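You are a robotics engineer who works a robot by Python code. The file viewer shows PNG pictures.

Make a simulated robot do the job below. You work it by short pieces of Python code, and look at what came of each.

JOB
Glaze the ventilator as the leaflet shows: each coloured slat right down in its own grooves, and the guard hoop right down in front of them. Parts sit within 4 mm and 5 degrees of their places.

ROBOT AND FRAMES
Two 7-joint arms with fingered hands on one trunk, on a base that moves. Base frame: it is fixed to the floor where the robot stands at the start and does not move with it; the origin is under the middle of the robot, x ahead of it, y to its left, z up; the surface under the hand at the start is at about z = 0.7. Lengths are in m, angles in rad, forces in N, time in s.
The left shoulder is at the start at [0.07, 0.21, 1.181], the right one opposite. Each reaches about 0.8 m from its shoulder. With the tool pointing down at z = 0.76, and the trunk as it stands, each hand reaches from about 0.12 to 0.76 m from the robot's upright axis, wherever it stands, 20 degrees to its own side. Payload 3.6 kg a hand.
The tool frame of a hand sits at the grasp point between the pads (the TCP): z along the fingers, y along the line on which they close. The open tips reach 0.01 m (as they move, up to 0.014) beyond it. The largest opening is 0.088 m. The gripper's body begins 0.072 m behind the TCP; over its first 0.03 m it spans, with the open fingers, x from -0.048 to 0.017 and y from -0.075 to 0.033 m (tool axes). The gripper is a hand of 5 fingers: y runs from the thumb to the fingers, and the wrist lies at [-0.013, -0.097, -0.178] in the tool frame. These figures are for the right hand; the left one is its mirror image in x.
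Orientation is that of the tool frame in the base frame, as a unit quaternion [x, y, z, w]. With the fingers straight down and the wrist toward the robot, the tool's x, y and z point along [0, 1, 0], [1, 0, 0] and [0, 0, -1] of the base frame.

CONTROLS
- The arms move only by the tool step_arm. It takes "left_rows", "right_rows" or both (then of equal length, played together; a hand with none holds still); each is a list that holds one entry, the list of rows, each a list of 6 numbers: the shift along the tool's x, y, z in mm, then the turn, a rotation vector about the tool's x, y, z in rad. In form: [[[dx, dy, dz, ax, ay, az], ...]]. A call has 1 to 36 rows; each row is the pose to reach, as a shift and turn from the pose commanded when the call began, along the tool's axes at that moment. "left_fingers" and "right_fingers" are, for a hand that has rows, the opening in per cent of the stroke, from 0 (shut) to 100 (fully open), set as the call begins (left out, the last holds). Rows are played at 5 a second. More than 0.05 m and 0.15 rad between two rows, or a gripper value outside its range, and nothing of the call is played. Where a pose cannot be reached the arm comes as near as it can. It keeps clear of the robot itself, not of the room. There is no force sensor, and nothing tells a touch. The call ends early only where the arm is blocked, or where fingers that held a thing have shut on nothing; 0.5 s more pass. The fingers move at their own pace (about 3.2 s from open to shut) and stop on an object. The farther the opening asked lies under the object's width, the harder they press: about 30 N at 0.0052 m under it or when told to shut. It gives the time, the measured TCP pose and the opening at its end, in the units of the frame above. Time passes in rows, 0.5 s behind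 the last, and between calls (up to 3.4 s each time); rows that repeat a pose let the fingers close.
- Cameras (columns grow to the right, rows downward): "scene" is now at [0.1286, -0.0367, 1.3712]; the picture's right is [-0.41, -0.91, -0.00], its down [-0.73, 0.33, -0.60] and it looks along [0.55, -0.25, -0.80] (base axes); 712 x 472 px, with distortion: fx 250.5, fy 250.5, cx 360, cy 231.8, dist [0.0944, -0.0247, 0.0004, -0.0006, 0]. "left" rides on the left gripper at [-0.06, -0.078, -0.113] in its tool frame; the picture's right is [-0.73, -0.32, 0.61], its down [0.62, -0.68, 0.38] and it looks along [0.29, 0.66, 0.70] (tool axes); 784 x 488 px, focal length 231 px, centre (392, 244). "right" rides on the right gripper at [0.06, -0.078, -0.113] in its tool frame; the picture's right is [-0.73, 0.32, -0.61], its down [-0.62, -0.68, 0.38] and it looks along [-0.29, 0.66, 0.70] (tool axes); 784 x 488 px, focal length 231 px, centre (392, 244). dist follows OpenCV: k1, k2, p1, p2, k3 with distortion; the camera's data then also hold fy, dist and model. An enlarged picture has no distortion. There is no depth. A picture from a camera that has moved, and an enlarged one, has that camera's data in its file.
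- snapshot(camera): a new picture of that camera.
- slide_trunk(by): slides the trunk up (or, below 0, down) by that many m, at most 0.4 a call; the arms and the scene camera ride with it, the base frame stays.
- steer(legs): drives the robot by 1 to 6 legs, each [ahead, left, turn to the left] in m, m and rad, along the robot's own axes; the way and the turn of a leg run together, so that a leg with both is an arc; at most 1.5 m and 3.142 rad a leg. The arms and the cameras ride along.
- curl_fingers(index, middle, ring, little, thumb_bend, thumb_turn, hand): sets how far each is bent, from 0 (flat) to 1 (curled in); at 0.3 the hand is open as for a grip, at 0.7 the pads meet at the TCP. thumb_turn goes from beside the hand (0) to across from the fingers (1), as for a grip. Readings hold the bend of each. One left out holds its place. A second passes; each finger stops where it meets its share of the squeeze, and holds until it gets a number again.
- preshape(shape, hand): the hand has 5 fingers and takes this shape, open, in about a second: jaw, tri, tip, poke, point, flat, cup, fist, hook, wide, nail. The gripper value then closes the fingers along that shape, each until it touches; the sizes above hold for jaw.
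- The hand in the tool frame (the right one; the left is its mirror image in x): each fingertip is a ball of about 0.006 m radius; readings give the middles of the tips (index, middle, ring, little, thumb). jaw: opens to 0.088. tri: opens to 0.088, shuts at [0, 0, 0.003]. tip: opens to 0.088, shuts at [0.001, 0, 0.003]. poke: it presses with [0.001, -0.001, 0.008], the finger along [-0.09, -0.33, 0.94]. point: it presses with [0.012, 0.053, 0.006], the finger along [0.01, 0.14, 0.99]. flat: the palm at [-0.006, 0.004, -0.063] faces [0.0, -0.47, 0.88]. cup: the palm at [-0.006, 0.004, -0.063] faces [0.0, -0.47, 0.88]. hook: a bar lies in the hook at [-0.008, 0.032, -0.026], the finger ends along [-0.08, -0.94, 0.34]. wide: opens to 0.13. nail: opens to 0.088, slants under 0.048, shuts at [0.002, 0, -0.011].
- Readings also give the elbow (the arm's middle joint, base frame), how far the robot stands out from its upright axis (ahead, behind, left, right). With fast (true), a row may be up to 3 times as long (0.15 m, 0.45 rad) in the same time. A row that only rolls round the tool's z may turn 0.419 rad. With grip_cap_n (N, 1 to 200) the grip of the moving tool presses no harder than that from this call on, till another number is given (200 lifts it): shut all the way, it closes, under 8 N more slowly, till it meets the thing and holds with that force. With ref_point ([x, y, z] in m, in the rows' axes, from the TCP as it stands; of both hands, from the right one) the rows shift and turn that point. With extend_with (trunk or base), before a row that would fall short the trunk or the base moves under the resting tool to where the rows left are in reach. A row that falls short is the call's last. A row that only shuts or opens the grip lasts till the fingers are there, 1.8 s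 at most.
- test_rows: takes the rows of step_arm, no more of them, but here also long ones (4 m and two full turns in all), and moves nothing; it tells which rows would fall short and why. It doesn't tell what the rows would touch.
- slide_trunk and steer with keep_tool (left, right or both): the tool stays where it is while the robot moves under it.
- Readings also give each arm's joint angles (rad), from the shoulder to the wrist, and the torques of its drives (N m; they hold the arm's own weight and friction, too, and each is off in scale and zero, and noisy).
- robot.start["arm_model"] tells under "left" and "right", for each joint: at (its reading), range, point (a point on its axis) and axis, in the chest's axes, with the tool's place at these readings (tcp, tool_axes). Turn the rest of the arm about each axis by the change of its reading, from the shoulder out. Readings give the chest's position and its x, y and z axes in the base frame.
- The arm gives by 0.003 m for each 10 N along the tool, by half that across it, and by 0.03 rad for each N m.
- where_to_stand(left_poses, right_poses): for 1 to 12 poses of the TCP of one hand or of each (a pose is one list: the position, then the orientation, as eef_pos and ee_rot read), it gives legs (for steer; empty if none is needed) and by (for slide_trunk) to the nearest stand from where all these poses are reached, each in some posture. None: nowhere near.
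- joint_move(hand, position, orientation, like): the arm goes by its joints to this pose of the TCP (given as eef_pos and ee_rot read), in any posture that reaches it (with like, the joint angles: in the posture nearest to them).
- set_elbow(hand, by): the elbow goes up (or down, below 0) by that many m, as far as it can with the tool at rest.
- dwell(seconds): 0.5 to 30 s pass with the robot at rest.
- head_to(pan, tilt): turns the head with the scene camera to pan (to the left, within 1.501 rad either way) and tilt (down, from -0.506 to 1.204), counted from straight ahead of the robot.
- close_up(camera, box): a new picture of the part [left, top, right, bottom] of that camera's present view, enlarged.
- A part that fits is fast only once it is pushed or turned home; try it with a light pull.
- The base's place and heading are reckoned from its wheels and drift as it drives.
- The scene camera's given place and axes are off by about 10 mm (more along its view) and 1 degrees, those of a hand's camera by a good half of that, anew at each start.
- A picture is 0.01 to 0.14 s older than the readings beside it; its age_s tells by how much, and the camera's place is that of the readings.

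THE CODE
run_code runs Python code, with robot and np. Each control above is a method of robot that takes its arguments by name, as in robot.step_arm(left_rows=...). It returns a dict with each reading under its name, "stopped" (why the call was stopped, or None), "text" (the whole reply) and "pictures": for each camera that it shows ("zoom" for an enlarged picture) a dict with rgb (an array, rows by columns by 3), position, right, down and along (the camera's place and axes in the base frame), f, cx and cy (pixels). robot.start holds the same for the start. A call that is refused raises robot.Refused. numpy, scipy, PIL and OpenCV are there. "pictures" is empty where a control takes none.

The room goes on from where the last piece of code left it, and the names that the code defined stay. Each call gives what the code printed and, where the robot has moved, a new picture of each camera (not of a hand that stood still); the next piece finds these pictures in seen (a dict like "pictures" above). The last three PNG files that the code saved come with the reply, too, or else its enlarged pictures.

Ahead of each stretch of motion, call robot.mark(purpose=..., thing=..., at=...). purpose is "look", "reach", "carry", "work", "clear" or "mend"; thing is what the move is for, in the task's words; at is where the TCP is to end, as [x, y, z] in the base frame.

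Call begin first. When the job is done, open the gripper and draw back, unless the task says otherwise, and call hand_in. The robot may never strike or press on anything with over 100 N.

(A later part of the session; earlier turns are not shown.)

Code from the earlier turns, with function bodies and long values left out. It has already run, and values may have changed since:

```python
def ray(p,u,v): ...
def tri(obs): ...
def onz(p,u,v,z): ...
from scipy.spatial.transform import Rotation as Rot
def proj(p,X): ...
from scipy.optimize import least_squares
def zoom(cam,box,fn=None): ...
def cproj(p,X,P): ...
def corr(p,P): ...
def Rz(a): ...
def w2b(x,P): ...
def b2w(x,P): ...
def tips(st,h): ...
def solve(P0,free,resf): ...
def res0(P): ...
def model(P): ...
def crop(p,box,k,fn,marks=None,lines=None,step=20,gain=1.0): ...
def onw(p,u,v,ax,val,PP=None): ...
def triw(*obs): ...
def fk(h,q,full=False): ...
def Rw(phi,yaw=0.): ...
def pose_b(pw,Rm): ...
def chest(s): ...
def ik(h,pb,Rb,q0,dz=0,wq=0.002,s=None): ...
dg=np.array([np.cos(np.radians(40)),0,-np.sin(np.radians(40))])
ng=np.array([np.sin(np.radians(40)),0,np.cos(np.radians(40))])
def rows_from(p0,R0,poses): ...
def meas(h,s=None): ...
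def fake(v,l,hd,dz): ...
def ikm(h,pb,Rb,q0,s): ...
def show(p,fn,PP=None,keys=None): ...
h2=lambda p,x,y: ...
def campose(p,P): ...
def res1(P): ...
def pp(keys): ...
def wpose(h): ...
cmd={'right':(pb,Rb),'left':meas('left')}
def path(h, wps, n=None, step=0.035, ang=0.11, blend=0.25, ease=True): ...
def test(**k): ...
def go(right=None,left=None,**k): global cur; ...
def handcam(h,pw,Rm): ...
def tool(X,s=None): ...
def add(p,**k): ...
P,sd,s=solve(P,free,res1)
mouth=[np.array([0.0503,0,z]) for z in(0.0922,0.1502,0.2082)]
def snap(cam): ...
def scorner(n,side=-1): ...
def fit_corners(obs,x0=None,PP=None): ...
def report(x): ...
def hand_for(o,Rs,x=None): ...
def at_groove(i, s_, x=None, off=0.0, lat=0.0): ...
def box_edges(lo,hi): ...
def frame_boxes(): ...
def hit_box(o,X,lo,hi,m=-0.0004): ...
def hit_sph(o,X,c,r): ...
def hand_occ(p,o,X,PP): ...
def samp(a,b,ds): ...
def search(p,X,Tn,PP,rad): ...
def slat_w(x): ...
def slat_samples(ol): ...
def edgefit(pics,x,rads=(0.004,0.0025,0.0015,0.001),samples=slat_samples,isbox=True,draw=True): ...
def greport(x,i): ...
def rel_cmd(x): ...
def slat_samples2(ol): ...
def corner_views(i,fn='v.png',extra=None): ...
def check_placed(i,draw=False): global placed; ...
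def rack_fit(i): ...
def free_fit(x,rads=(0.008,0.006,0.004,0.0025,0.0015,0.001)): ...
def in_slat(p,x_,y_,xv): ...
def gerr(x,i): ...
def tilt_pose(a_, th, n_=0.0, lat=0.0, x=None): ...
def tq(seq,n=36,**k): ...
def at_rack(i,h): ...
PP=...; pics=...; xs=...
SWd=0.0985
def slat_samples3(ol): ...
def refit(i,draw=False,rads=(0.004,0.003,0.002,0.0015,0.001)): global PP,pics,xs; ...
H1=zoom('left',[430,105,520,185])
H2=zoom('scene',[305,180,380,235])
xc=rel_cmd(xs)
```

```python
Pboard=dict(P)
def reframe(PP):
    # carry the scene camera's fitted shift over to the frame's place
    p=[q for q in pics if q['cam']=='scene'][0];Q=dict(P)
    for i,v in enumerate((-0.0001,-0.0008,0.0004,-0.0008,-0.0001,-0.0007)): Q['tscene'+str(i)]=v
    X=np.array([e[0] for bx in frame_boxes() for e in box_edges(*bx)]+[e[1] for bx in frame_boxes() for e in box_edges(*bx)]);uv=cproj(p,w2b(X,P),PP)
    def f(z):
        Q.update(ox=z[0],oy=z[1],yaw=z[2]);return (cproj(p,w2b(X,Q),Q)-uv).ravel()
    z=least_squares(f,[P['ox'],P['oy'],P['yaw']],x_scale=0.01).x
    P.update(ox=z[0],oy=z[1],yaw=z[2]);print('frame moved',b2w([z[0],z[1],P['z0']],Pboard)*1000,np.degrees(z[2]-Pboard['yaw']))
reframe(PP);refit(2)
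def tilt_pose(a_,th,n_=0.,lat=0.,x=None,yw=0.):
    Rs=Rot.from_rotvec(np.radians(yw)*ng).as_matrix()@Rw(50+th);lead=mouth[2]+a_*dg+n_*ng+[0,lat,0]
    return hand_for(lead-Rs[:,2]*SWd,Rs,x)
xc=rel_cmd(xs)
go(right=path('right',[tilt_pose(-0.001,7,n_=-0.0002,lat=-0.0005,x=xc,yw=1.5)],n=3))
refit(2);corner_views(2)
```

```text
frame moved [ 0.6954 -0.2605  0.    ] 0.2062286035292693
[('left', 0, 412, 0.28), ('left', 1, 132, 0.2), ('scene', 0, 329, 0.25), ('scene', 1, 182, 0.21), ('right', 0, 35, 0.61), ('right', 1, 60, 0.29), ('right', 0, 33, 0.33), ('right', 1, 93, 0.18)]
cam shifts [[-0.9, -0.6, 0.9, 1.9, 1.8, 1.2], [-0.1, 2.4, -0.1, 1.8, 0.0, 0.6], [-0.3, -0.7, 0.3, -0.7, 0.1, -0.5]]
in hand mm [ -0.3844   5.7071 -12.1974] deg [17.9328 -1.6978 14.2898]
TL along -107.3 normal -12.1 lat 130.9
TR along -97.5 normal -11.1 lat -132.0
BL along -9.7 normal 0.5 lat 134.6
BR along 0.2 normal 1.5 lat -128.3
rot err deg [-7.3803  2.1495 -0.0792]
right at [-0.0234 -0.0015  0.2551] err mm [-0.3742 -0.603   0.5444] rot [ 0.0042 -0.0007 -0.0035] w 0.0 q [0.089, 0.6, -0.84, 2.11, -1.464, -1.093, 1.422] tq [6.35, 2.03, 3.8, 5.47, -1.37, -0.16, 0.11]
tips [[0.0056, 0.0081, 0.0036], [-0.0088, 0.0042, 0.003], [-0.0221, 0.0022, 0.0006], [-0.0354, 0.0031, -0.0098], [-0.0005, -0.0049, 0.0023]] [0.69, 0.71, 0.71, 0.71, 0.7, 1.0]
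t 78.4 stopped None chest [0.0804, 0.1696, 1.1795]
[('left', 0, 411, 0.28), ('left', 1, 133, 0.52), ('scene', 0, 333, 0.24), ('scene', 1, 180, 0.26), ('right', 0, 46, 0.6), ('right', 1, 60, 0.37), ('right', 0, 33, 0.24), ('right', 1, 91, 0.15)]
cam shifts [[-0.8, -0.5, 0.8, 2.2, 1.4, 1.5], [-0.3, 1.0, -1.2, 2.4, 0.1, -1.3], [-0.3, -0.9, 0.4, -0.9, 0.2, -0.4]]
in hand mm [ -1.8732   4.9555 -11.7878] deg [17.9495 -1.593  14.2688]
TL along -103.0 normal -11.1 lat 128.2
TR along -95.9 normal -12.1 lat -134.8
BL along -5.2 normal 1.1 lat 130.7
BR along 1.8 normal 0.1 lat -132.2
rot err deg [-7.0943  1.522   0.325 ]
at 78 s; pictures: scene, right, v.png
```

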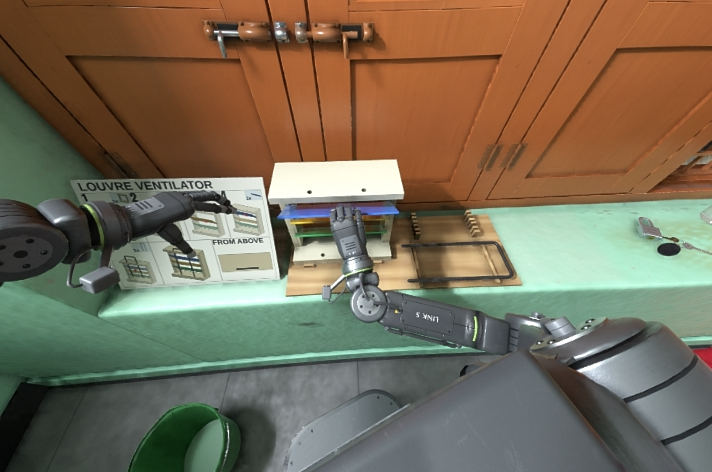

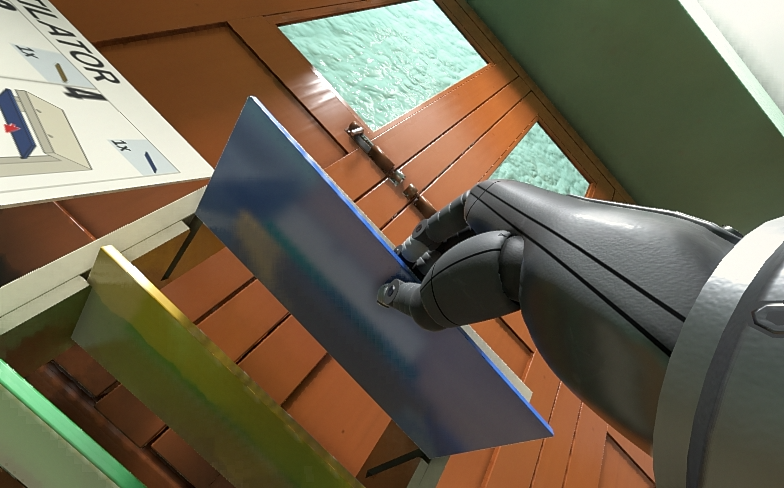

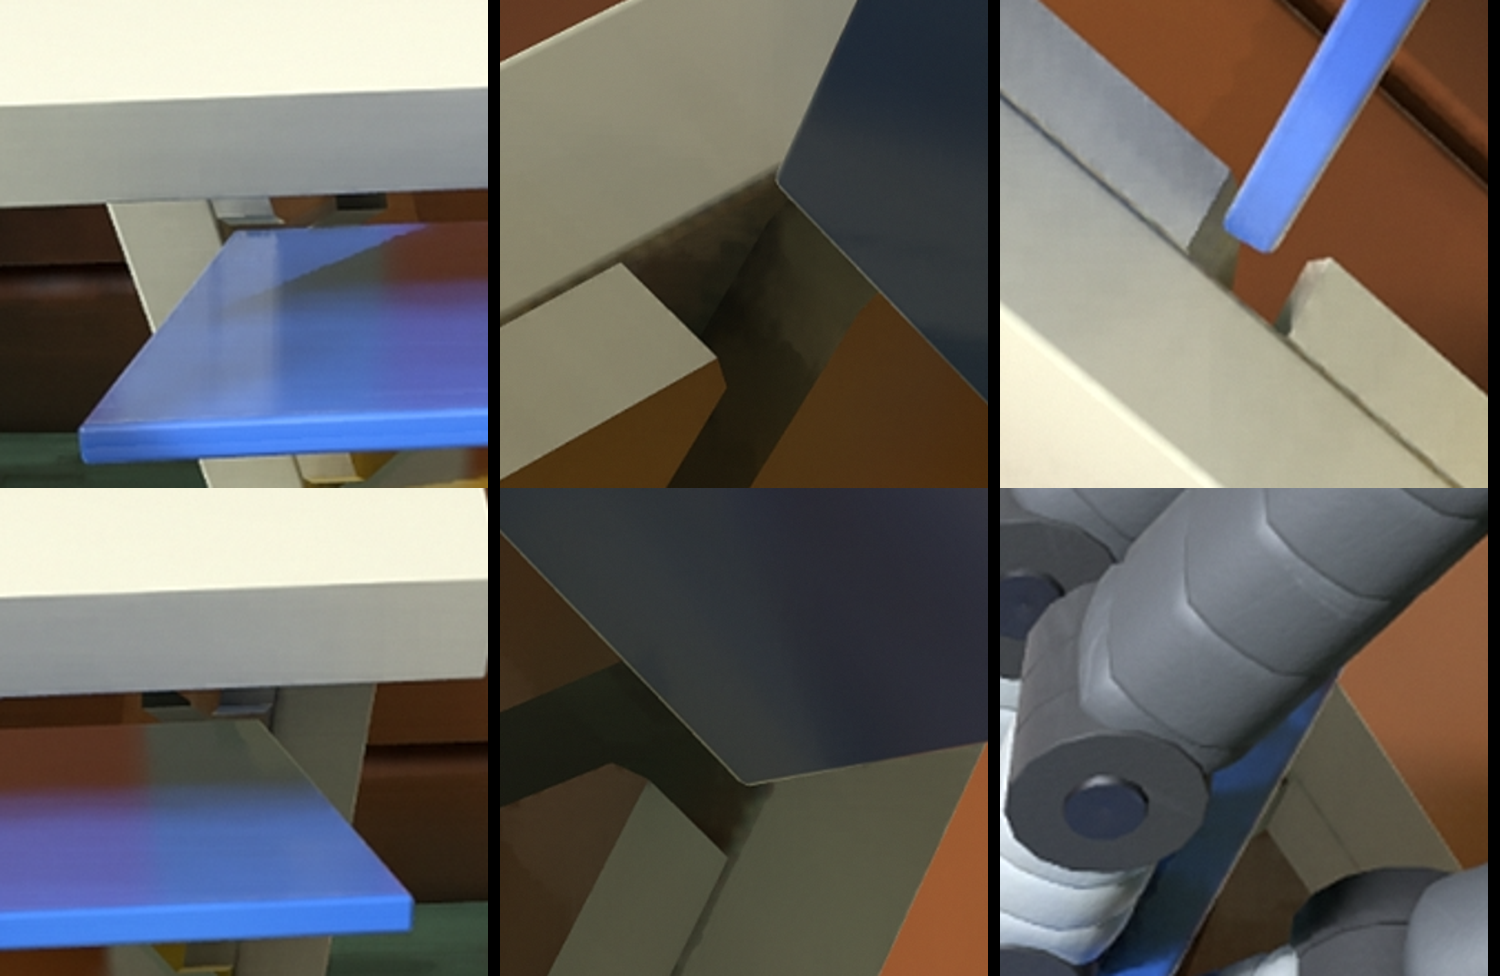

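```python
xc=rel_cmd(xs)
robot.mark(purpose='carry',thing='blue slat',at=pose_b(*tilt_pose(0.0165,7,x=xc))[0].tolist())
go(right=[pose_b(*tilt_pose(a_,7,n_=-0.0001,lat=-0.0002,x=xc,yw=yw)) for a_,yw in((0.0005,1.1),(0.003,0.7),(0.0055,0.3),(0.008,0))])
refit(2);corner_views(2)
```

```text
right at [-0.0157  0.0011  0.2475] err mm [ 0.2938 -0.6841 -0.3905] rot [ 0.0048 -0.0005  0.005 ] w 0.0 q [0.105, 0.583, -0.84, 2.068, -1.47, -1.087, 1.422] tq [7.42, 2.73, 3.91, 5.55, -1.23, -0.07, 0.08]
tips [[0.0056, 0.0081, 0.0036], [-0.0116, 0.004, 0.0031], [-0.0228, 0.0029, 0.0], [-0.0354, 0.0031, -0.0098], [-0.0005, -0.0049, 0.0023]] [0.69, 0.7, 0.71, 0.71, 0.7, 1.0]
t 79.6 stopped None chest [0.0804, 0.1696, 1.1795]
[('left', 0, 394, 0.27), ('left', 1, 121, 0.15), ('scene', 0, 339, 0.21), ('scene', 1, 173, 0.24), ('right', 0, 62, 0.28), ('right', 1, 55, 0.26), ('right', 0, 32, 0.38), ('right', 1, 88, 0.14)]
cam shifts [[-1.0, -0.6, 0.8, 1.8, 1.8, 1.2], [-1.2, 2.1, -1.5, 1.3, 1.6, 1.2], [-0.2, -0.8, 0.5, -0.9, -0.0, -0.6]]
in hand mm [ -2.1979   5.3782 -12.2805] deg [17.9028 -1.1708 14.2503]
TL along -91.1 normal -13.1 lat 130.8
TR along -87.4 normal -11.2 lat -132.1
BL along 6.7 normal -1.1 lat 132.3
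BR along 10.3 normal 0.8 lat -130.7
rot err deg [-6.9816  0.8199 -0.3691]
at 80 s; pictures: scene, right, v.png
```

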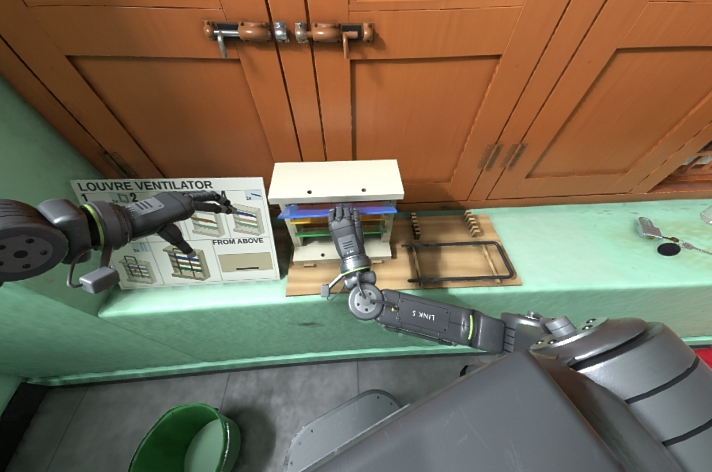

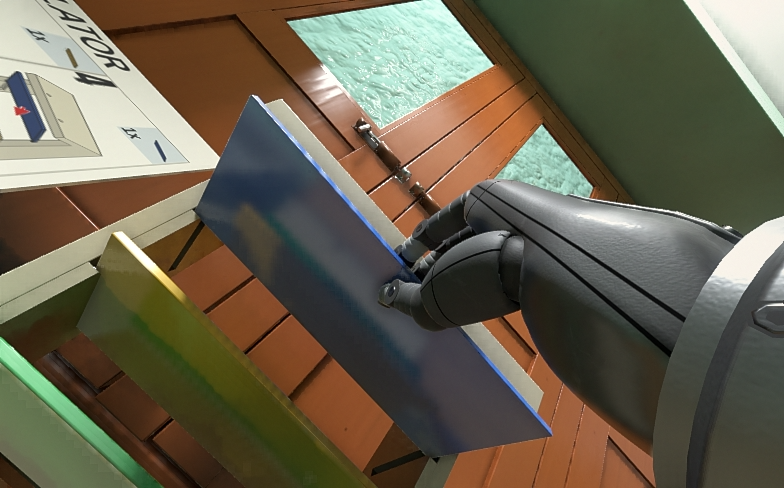

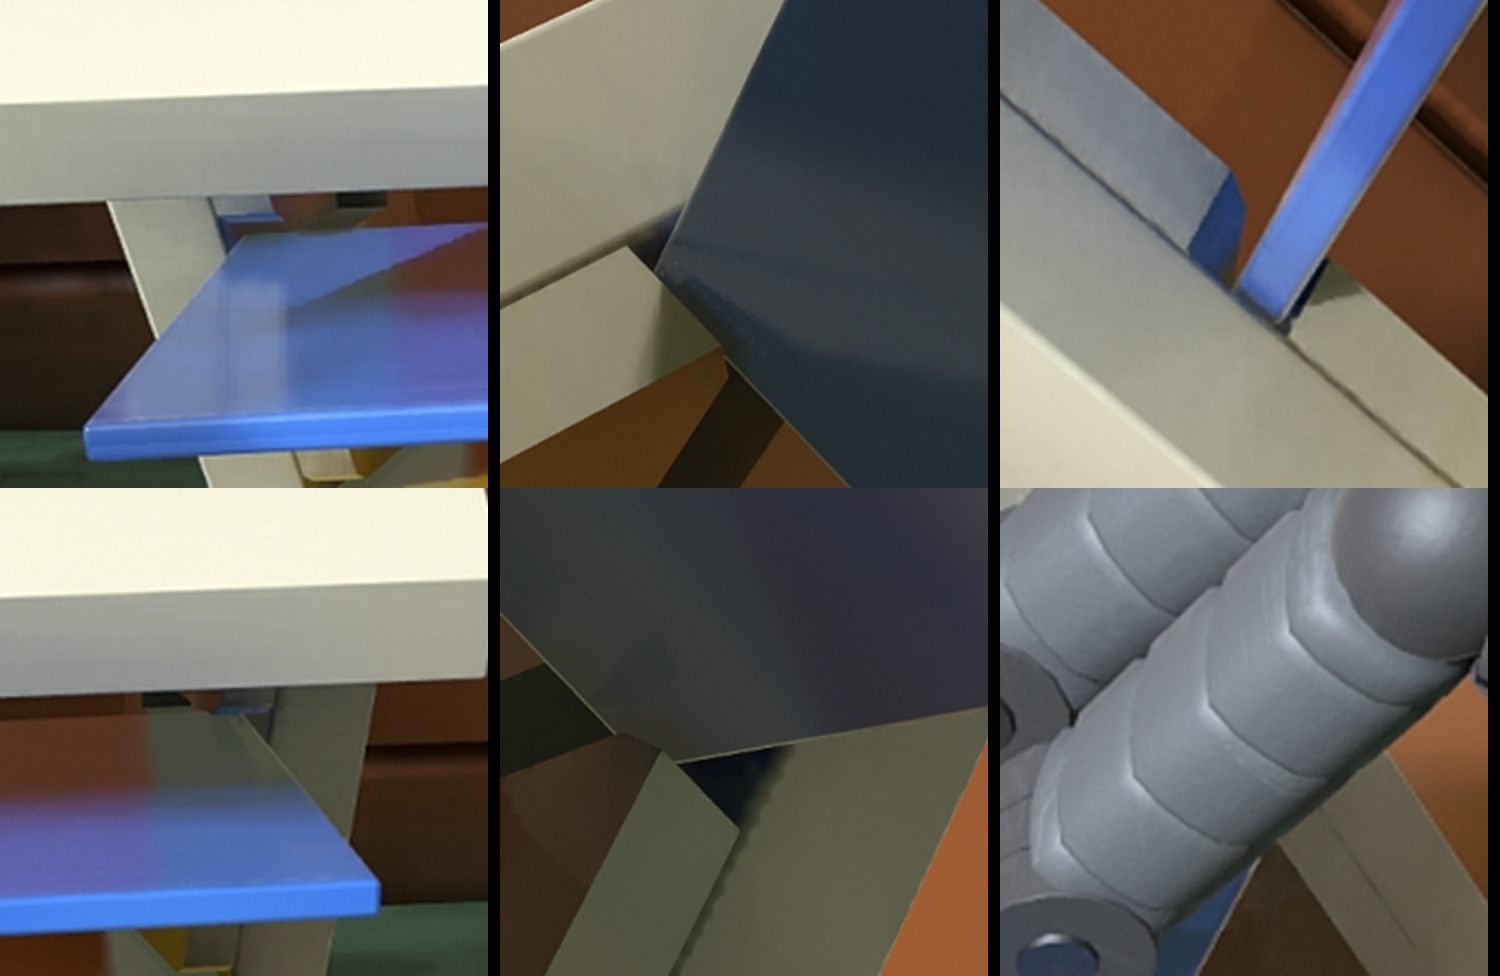

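```python
xc=rel_cmd(xs)
go(right=[pose_b(*tilt_pose(a_,th,n_=n_,lat=0.0001,x=xc,yw=yw)) for a_,th,n_,yw in((0.0085,7,0.0003,0.7),(0.011,6.9,0.0003,0.4),(0.014,6.7,0.0003,0.2),(0.0168,6.5,0.0003,0.15))])
refit(2);corner_views(2)
H1=zoom('left',[430,105,520,185]);H1['id']='tleft';crop(H1,(0,0,784,488),2,'b.png',step=50,gain=1.3)
H2=zoom('scene',[305,180,380,235]);H2['id']='tscene';crop(H2,(0,0,712,475),2,'c.png',step=50)
```

```text
right at [-0.0084  0.0005  0.2438] err mm [ 0.5355 -1.6416  0.2794] rot [ 0.0041 -0.0029 -0.0009] w 0.0 q [0.115, 0.567, -0.833, 2.04, -1.463, -1.087, 1.422] tq [7.75, 1.74, 3.87, 5.54, -1.26, -0.06, 0.1]
tips [[0.0056, 0.0081, 0.0036], [-0.0116, 0.004, 0.0031], [-0.0228, 0.0029, 0.0], [-0.0354, 0.0031, -0.0098], [-0.0005, -0.0049, 0.0023]] [0.69, 0.7, 0.71, 0.71, 0.7, 1.0]
t 80.8 stopped None chest [0.0805, 0.1696, 1.1795]
[('left', 0, 383, 0.27), ('left', 1, 116, 0.3), ('scene', 0, 334, 0.27), ('scene', 1, 168, 0.27), ('right', 0, 86, 0.47), ('right', 1, 53, 0.08), ('right', 0, 47, 0.5), ('right', 1, 86, 0.07)]
cam shifts [[-1.3, -0.7, 1.1, 1.6, 2.5, 1.1], [-0.8, 0.9, 0.4, 1.9, 1.3, -0.2], [-0.0, -0.6, 0.4, -0.5, -0.3, -0.8]]
in hand mm [ -1.5926   5.161  -12.1555] deg [17.8142 -0.962  14.1345]
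TL along -81.2 normal -10.5 lat 131.0
TR along -81.0 normal -10.5 lat -132.0
BL along 16.6 normal 1.0 lat 131.1
BR along 16.9 normal 1.0 lat -131.9
rot err deg [-6.6985  0.0469  0.0178]
at 81 s; pictures: scene, right, v.png, b.png, c.png
```

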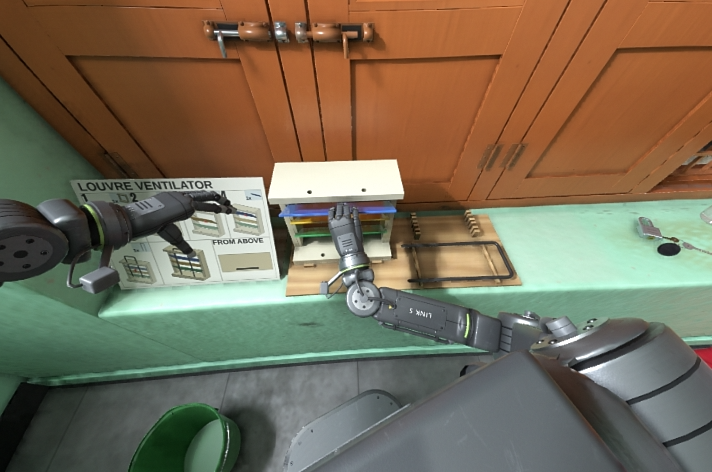

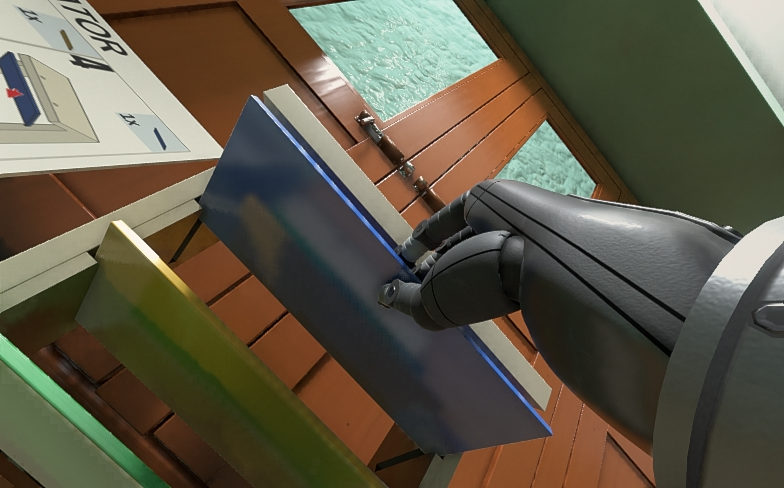

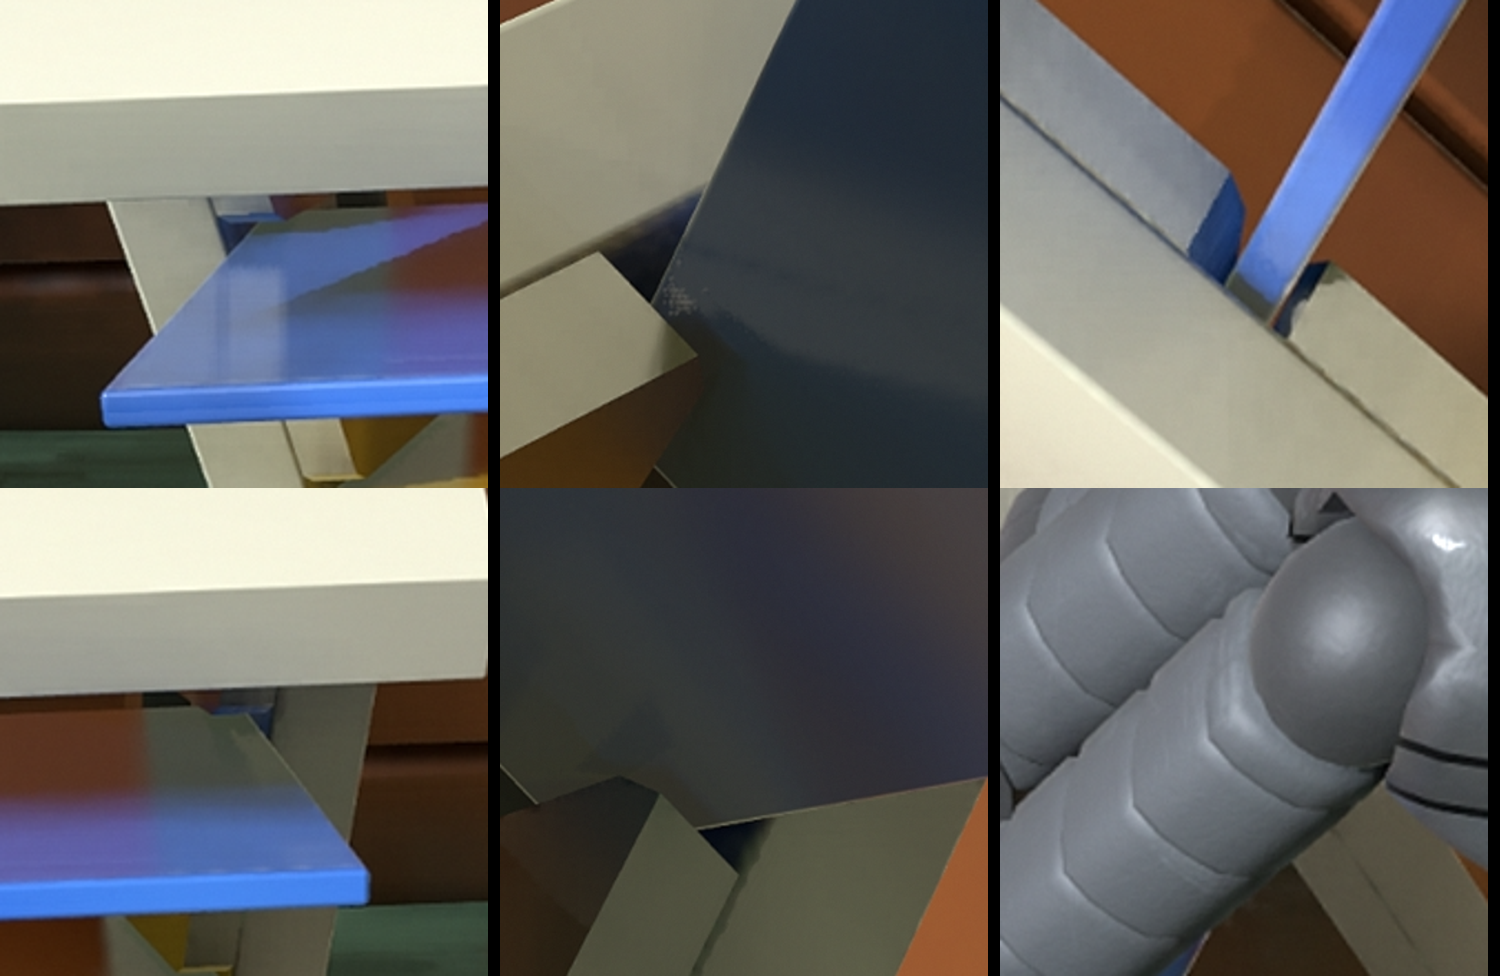

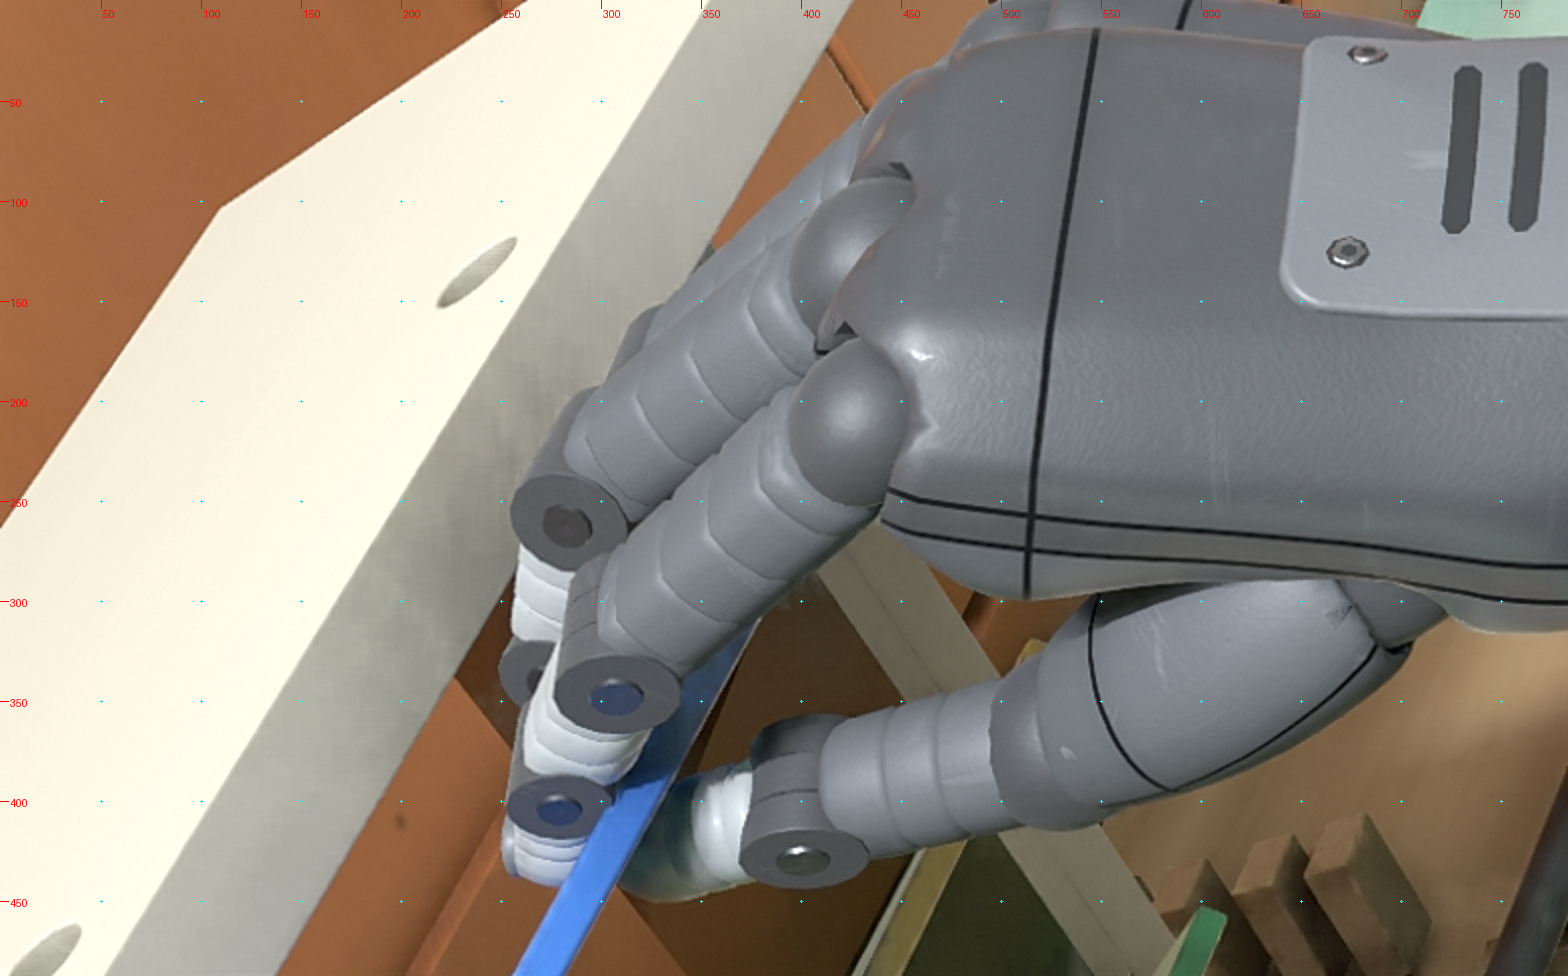

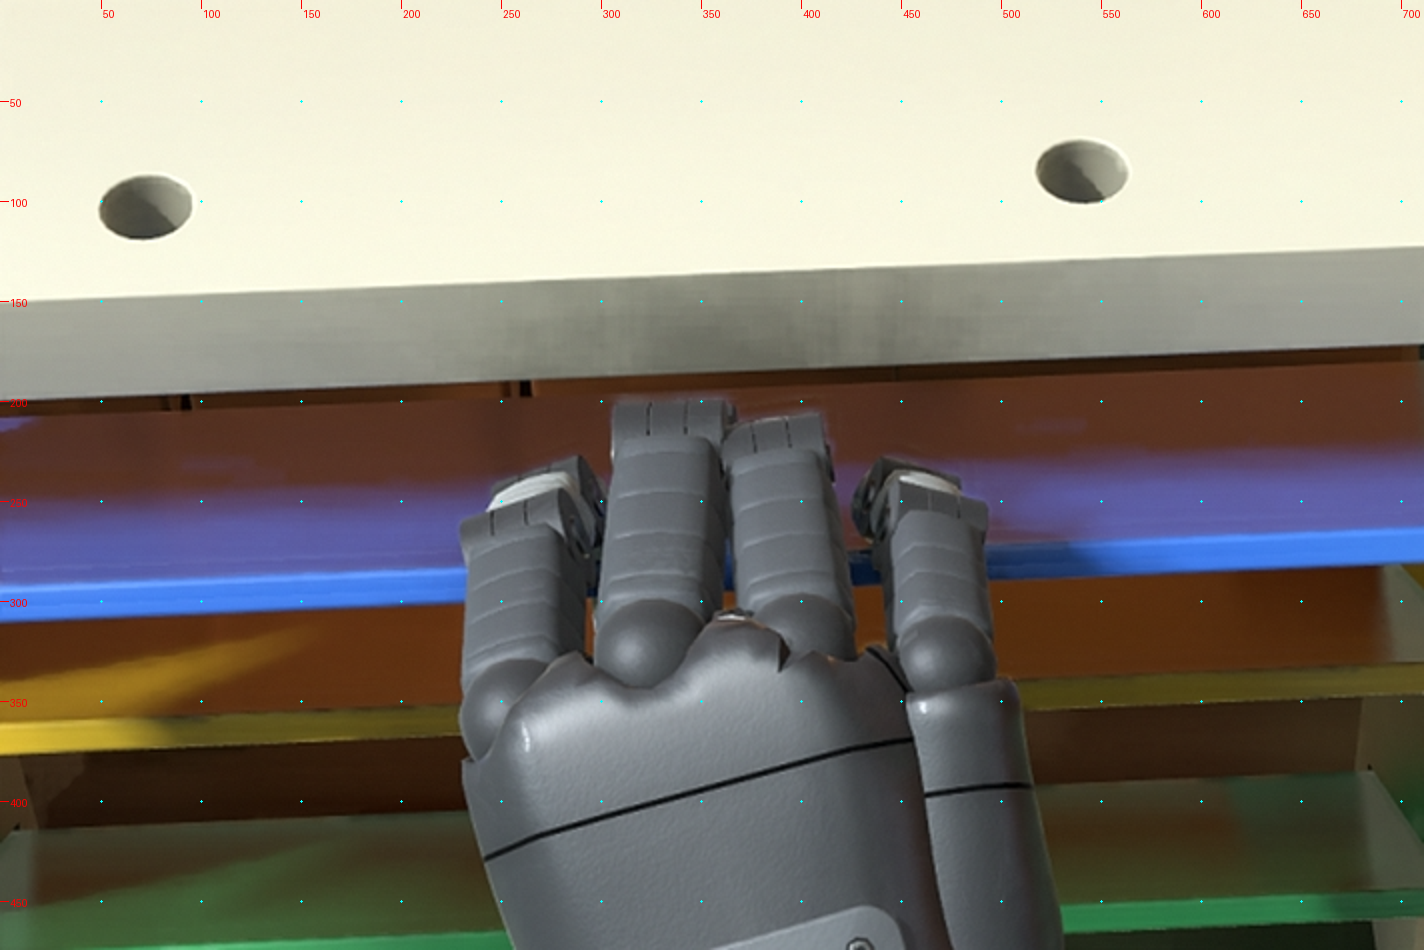

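```python
robot.mark(purpose='clear',thing='blue slat',at=(cmd['right'][0]-Rz(P['yaw'])@Rw(57)[:,2]*0.03).tolist())
cur=robot.curl_fingers(hand='right',index=0.63,middle=0.69,ring=0.69,little=0.67,thumb_bend=0.61)
print(cur['stopped'],cur['right_fingertips'],cur['right_bend'])
refit(2)
so,sR=slat_w(xs);print('tips',1000*(b2w(tips(cur,'right'),P)-so)@sR)
H1=zoom('left',[430,105,520,185]);H1['id']='tleft';crop(H1,(0,0,784,488),2,'b.png',step=50,gain=1.3)
zoom('right',[350,210,470,330],'c.png');
```

```text
None [[0.005, 0.0143, 0.0032], [-0.0093, 0.0068, 0.0045], [-0.0227, 0.0072, 0.0009], [-0.0359, 0.0115, -0.0099], [-0.0082, -0.0159, 0.0005]] [0.63, 0.68, 0.69, 0.66, 0.61, 1.0]
[('left', 0, 388, 0.29), ('left', 1, 116, 0.58), ('scene', 0, 339, 0.18), ('scene', 1, 104, 0.28), ('right', 0, 90, 0.29), ('right', 1, 48, 0.22), ('right', 0, 51, 0.72), ('right', 1, 75, 0.26)]
cam shifts [[-1.2, -0.7, 0.9, 1.6, 2.3, 1.6], [-1.6, -0.2, 0.2, -3.5, 6.4, 0.4], [-0.1, -0.9, 0.6, -1.0, -0.2, -0.9]]
in hand mm [-2.3062  2.1476 -2.1384] deg [17.1875 -0.7483 14.2575]
TL along -71.9 normal -8.6 lat 130.0
TR along -70.5 normal -8.9 lat -133.0
BL along 25.7 normal 4.0 lat 130.5
BR along 27.2 normal 3.8 lat -132.4
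rot err deg [-7.3721  0.3036  0.073 ]
tips [[ 10.2714  11.0071   1.7038]
 [ -5.3306   7.9442   4.8062]
 [-18.4021  10.5437   0.9257]
 [-30.6982  14.6079 -10.9764]
 [ -9.9254 -14.4857   7.6855]]
at 82 s; pictures: scene, right, b.png, c.png
```

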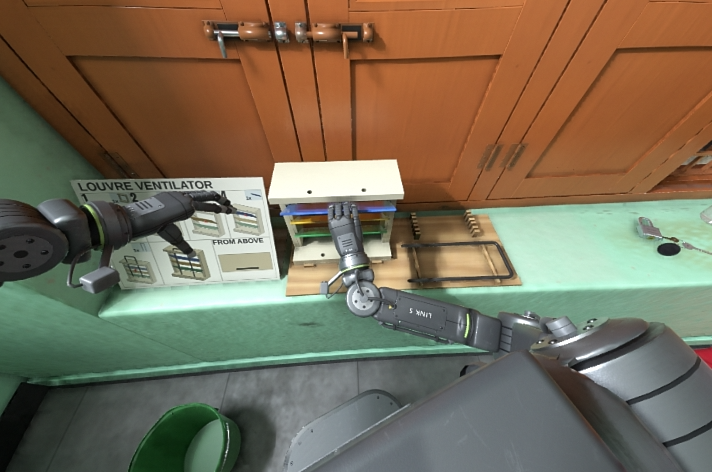

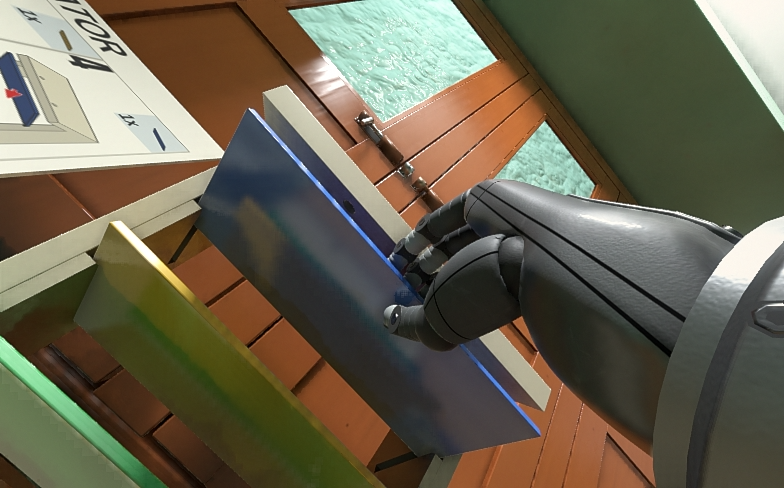

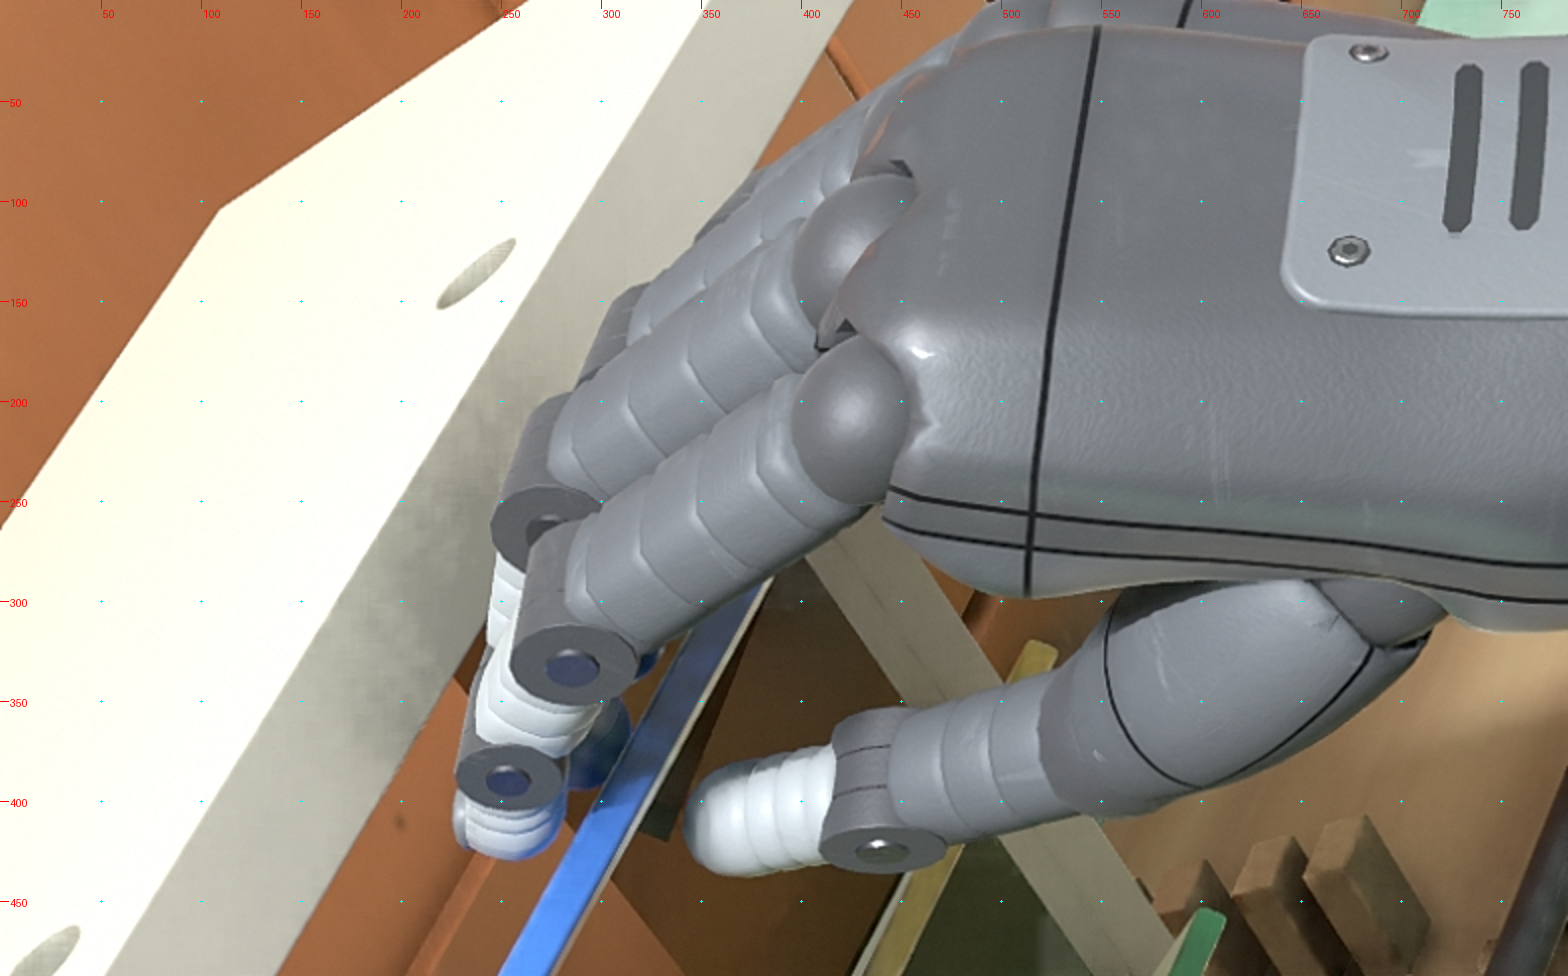

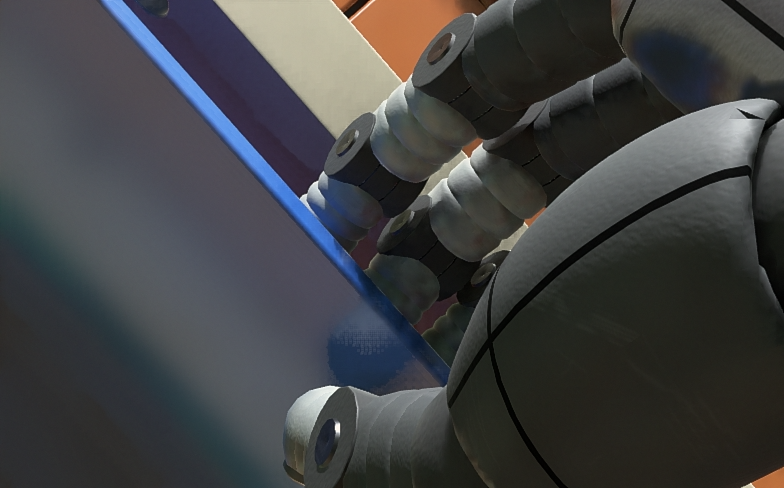

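```python
def guess(a_,th,n_=0.):
    Rs=Rw(50+th);o=mouth[2]+a_*dg+n_*ng-Rs[:,2]*SWd;p0,R0=wpose('right')
    return np.r_[R0.T@(o-p0),Rot.from_matrix(R0.T@Rs).as_rotvec()]
xs=guess(0.0167,9.5,0.0008);refit(2,True,rads=(0.003,0.002,0.0015,0.001))
so,sR=slat_w(xs);print('tips',1000*(b2w(tips(cur,'right'),P)-so)@sR,so);corner_views(2)
```

```text
[('left', 0, 386, 0.25), ('left', 1, 64, 0.09), ('scene', 0, 327, 0.11), ('scene', 1, 58, 0.9), ('right', 0, 88, 0.3), ('right', 1, 7, 1.28), ('right', 0, 46, 0.31), ('right', 1, 10, 0.78)]
cam shifts [[-1.4, -0.7, 1.1, 1.4, 2.7, 1.0], [-0.3, 0.1, 0.3, -4.2, 0.3, 0.2], [-0.3, -0.9, 0.7, -1.0, -0.0, -0.9]]
in hand mm [  0.7536   0.7307 -15.7007] deg [13.5784 -3.0266 13.8083]
TL along -79.3 normal -15.8 lat 131.9
TR along -86.4 normal -16.8 lat -131.0
BL along 17.3 normal 3.4 lat 129.2
BR along 10.2 normal 2.3 lat -133.7
rot err deg [-11.2278  -1.5502   0.0833]
tips [[  8.7546  16.0451  15.0101]
 [ -6.7362  12.7314  18.3987]
 [-19.9286  15.5447  15.1235]
 [-32.6061  20.361    3.9228]
 [-11.2136  -9.8557  19.908 ]] [-0.0236  0.0004  0.249 ]
at 82 s; pictures: fit.png, v.png
```

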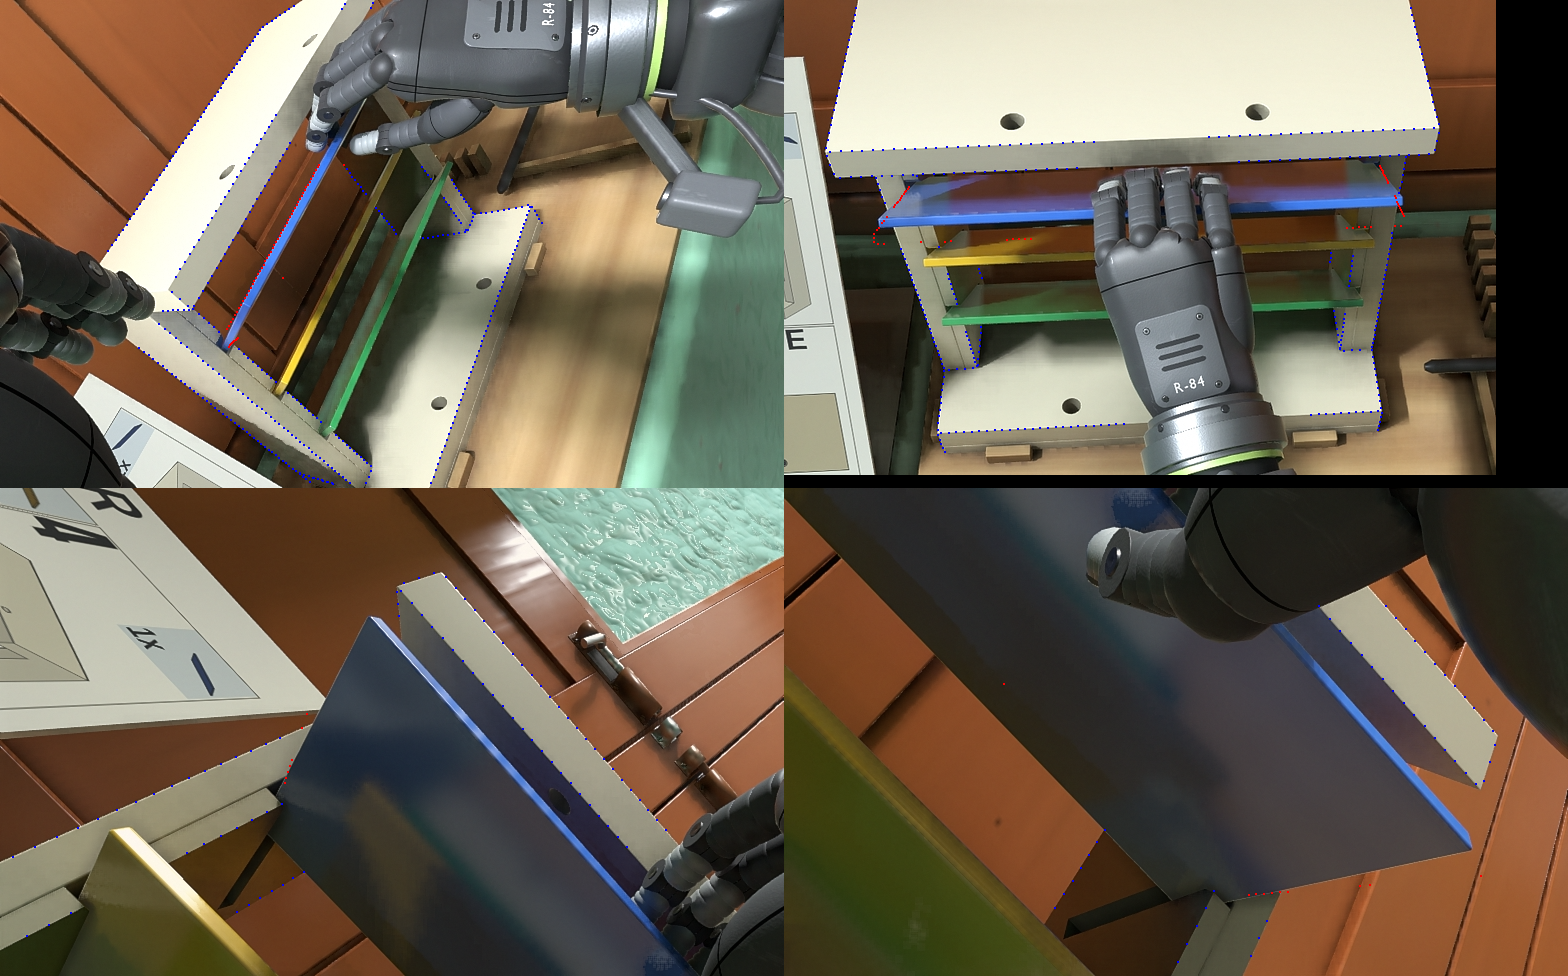

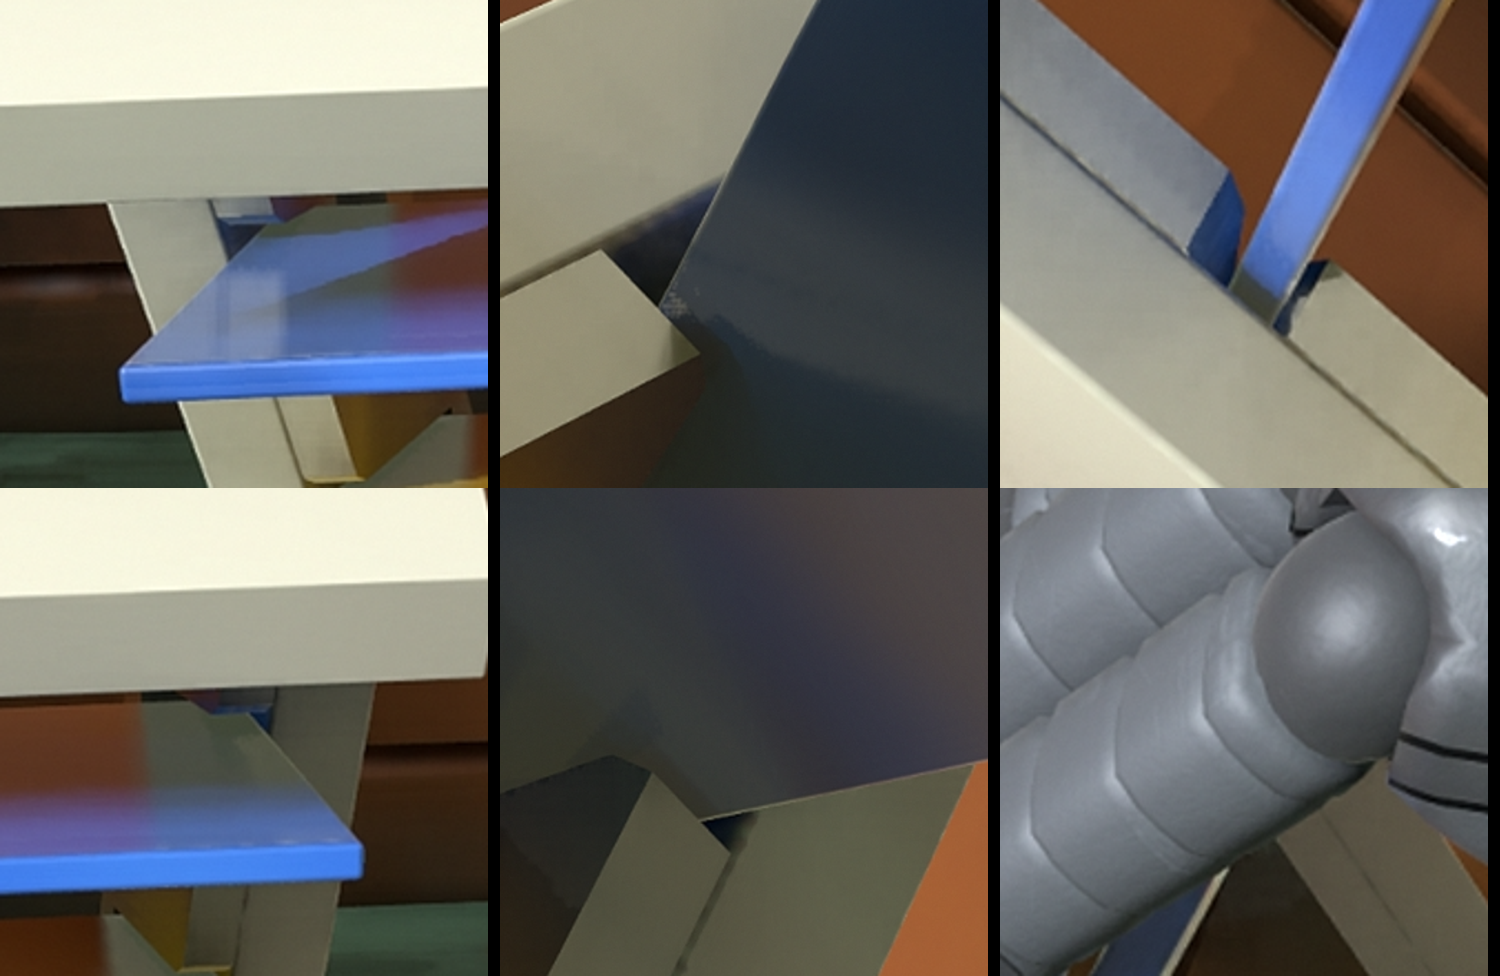

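```python
xs=guess(0.023,4.5,0.0006);refit(2,True)
so,sR=slat_w(xs);print('tips',1000*(b2w(tips(cur,'right'),P)-so)@sR,so,wpose('right'))
```

```text
[('left', 0, 385, 0.28), ('left', 1, 115, 0.29), ('scene', 0, 341, 0.26), ('scene', 1, 126, 0.36), ('right', 0, 89, 0.37), ('right', 1, 49, 0.15), ('right', 0, 47, 0.43), ('right', 1, 84, 0.15)]
cam shifts [[-0.9, -0.6, 0.7, 1.7, 1.5, 1.0], [-0.5, 0.5, -0.2, -2.2, 1.9, 0.5], [-0.2, -1.1, 0.4, -1.1, -0.0, -0.5]]
in hand mm [-2.4593  4.1297 -4.844 ] deg [19.3644 -0.6548 14.2349]
TL along -74.8 normal -8.0 lat 130.2
TR along -74.2 normal -8.2 lat -132.8
BL along 23.3 normal 1.0 lat 130.4
BR along 23.9 normal 0.7 lat -132.6
rot err deg [-5.2065  0.1229  0.0573]
tips [[ 10.0879  10.1034   4.4651]
 [ -5.5029   7.155    7.7304]
 [-18.5877   9.6019   3.7957]
 [-30.9229  13.2095  -8.2124]
 [-10.0788 -15.1515  11.4696]] [-0.012  -0.0013  0.2499] (array([-0.0086,  0.0004,  0.2442]), array([[-0.1149,  0.2503,  0.9613],
       [ 0.9699,  0.2376,  0.0541],
       [-0.2149,  0.9386, -0.27  ]]))
at 82 s; pictures: fit.png
```

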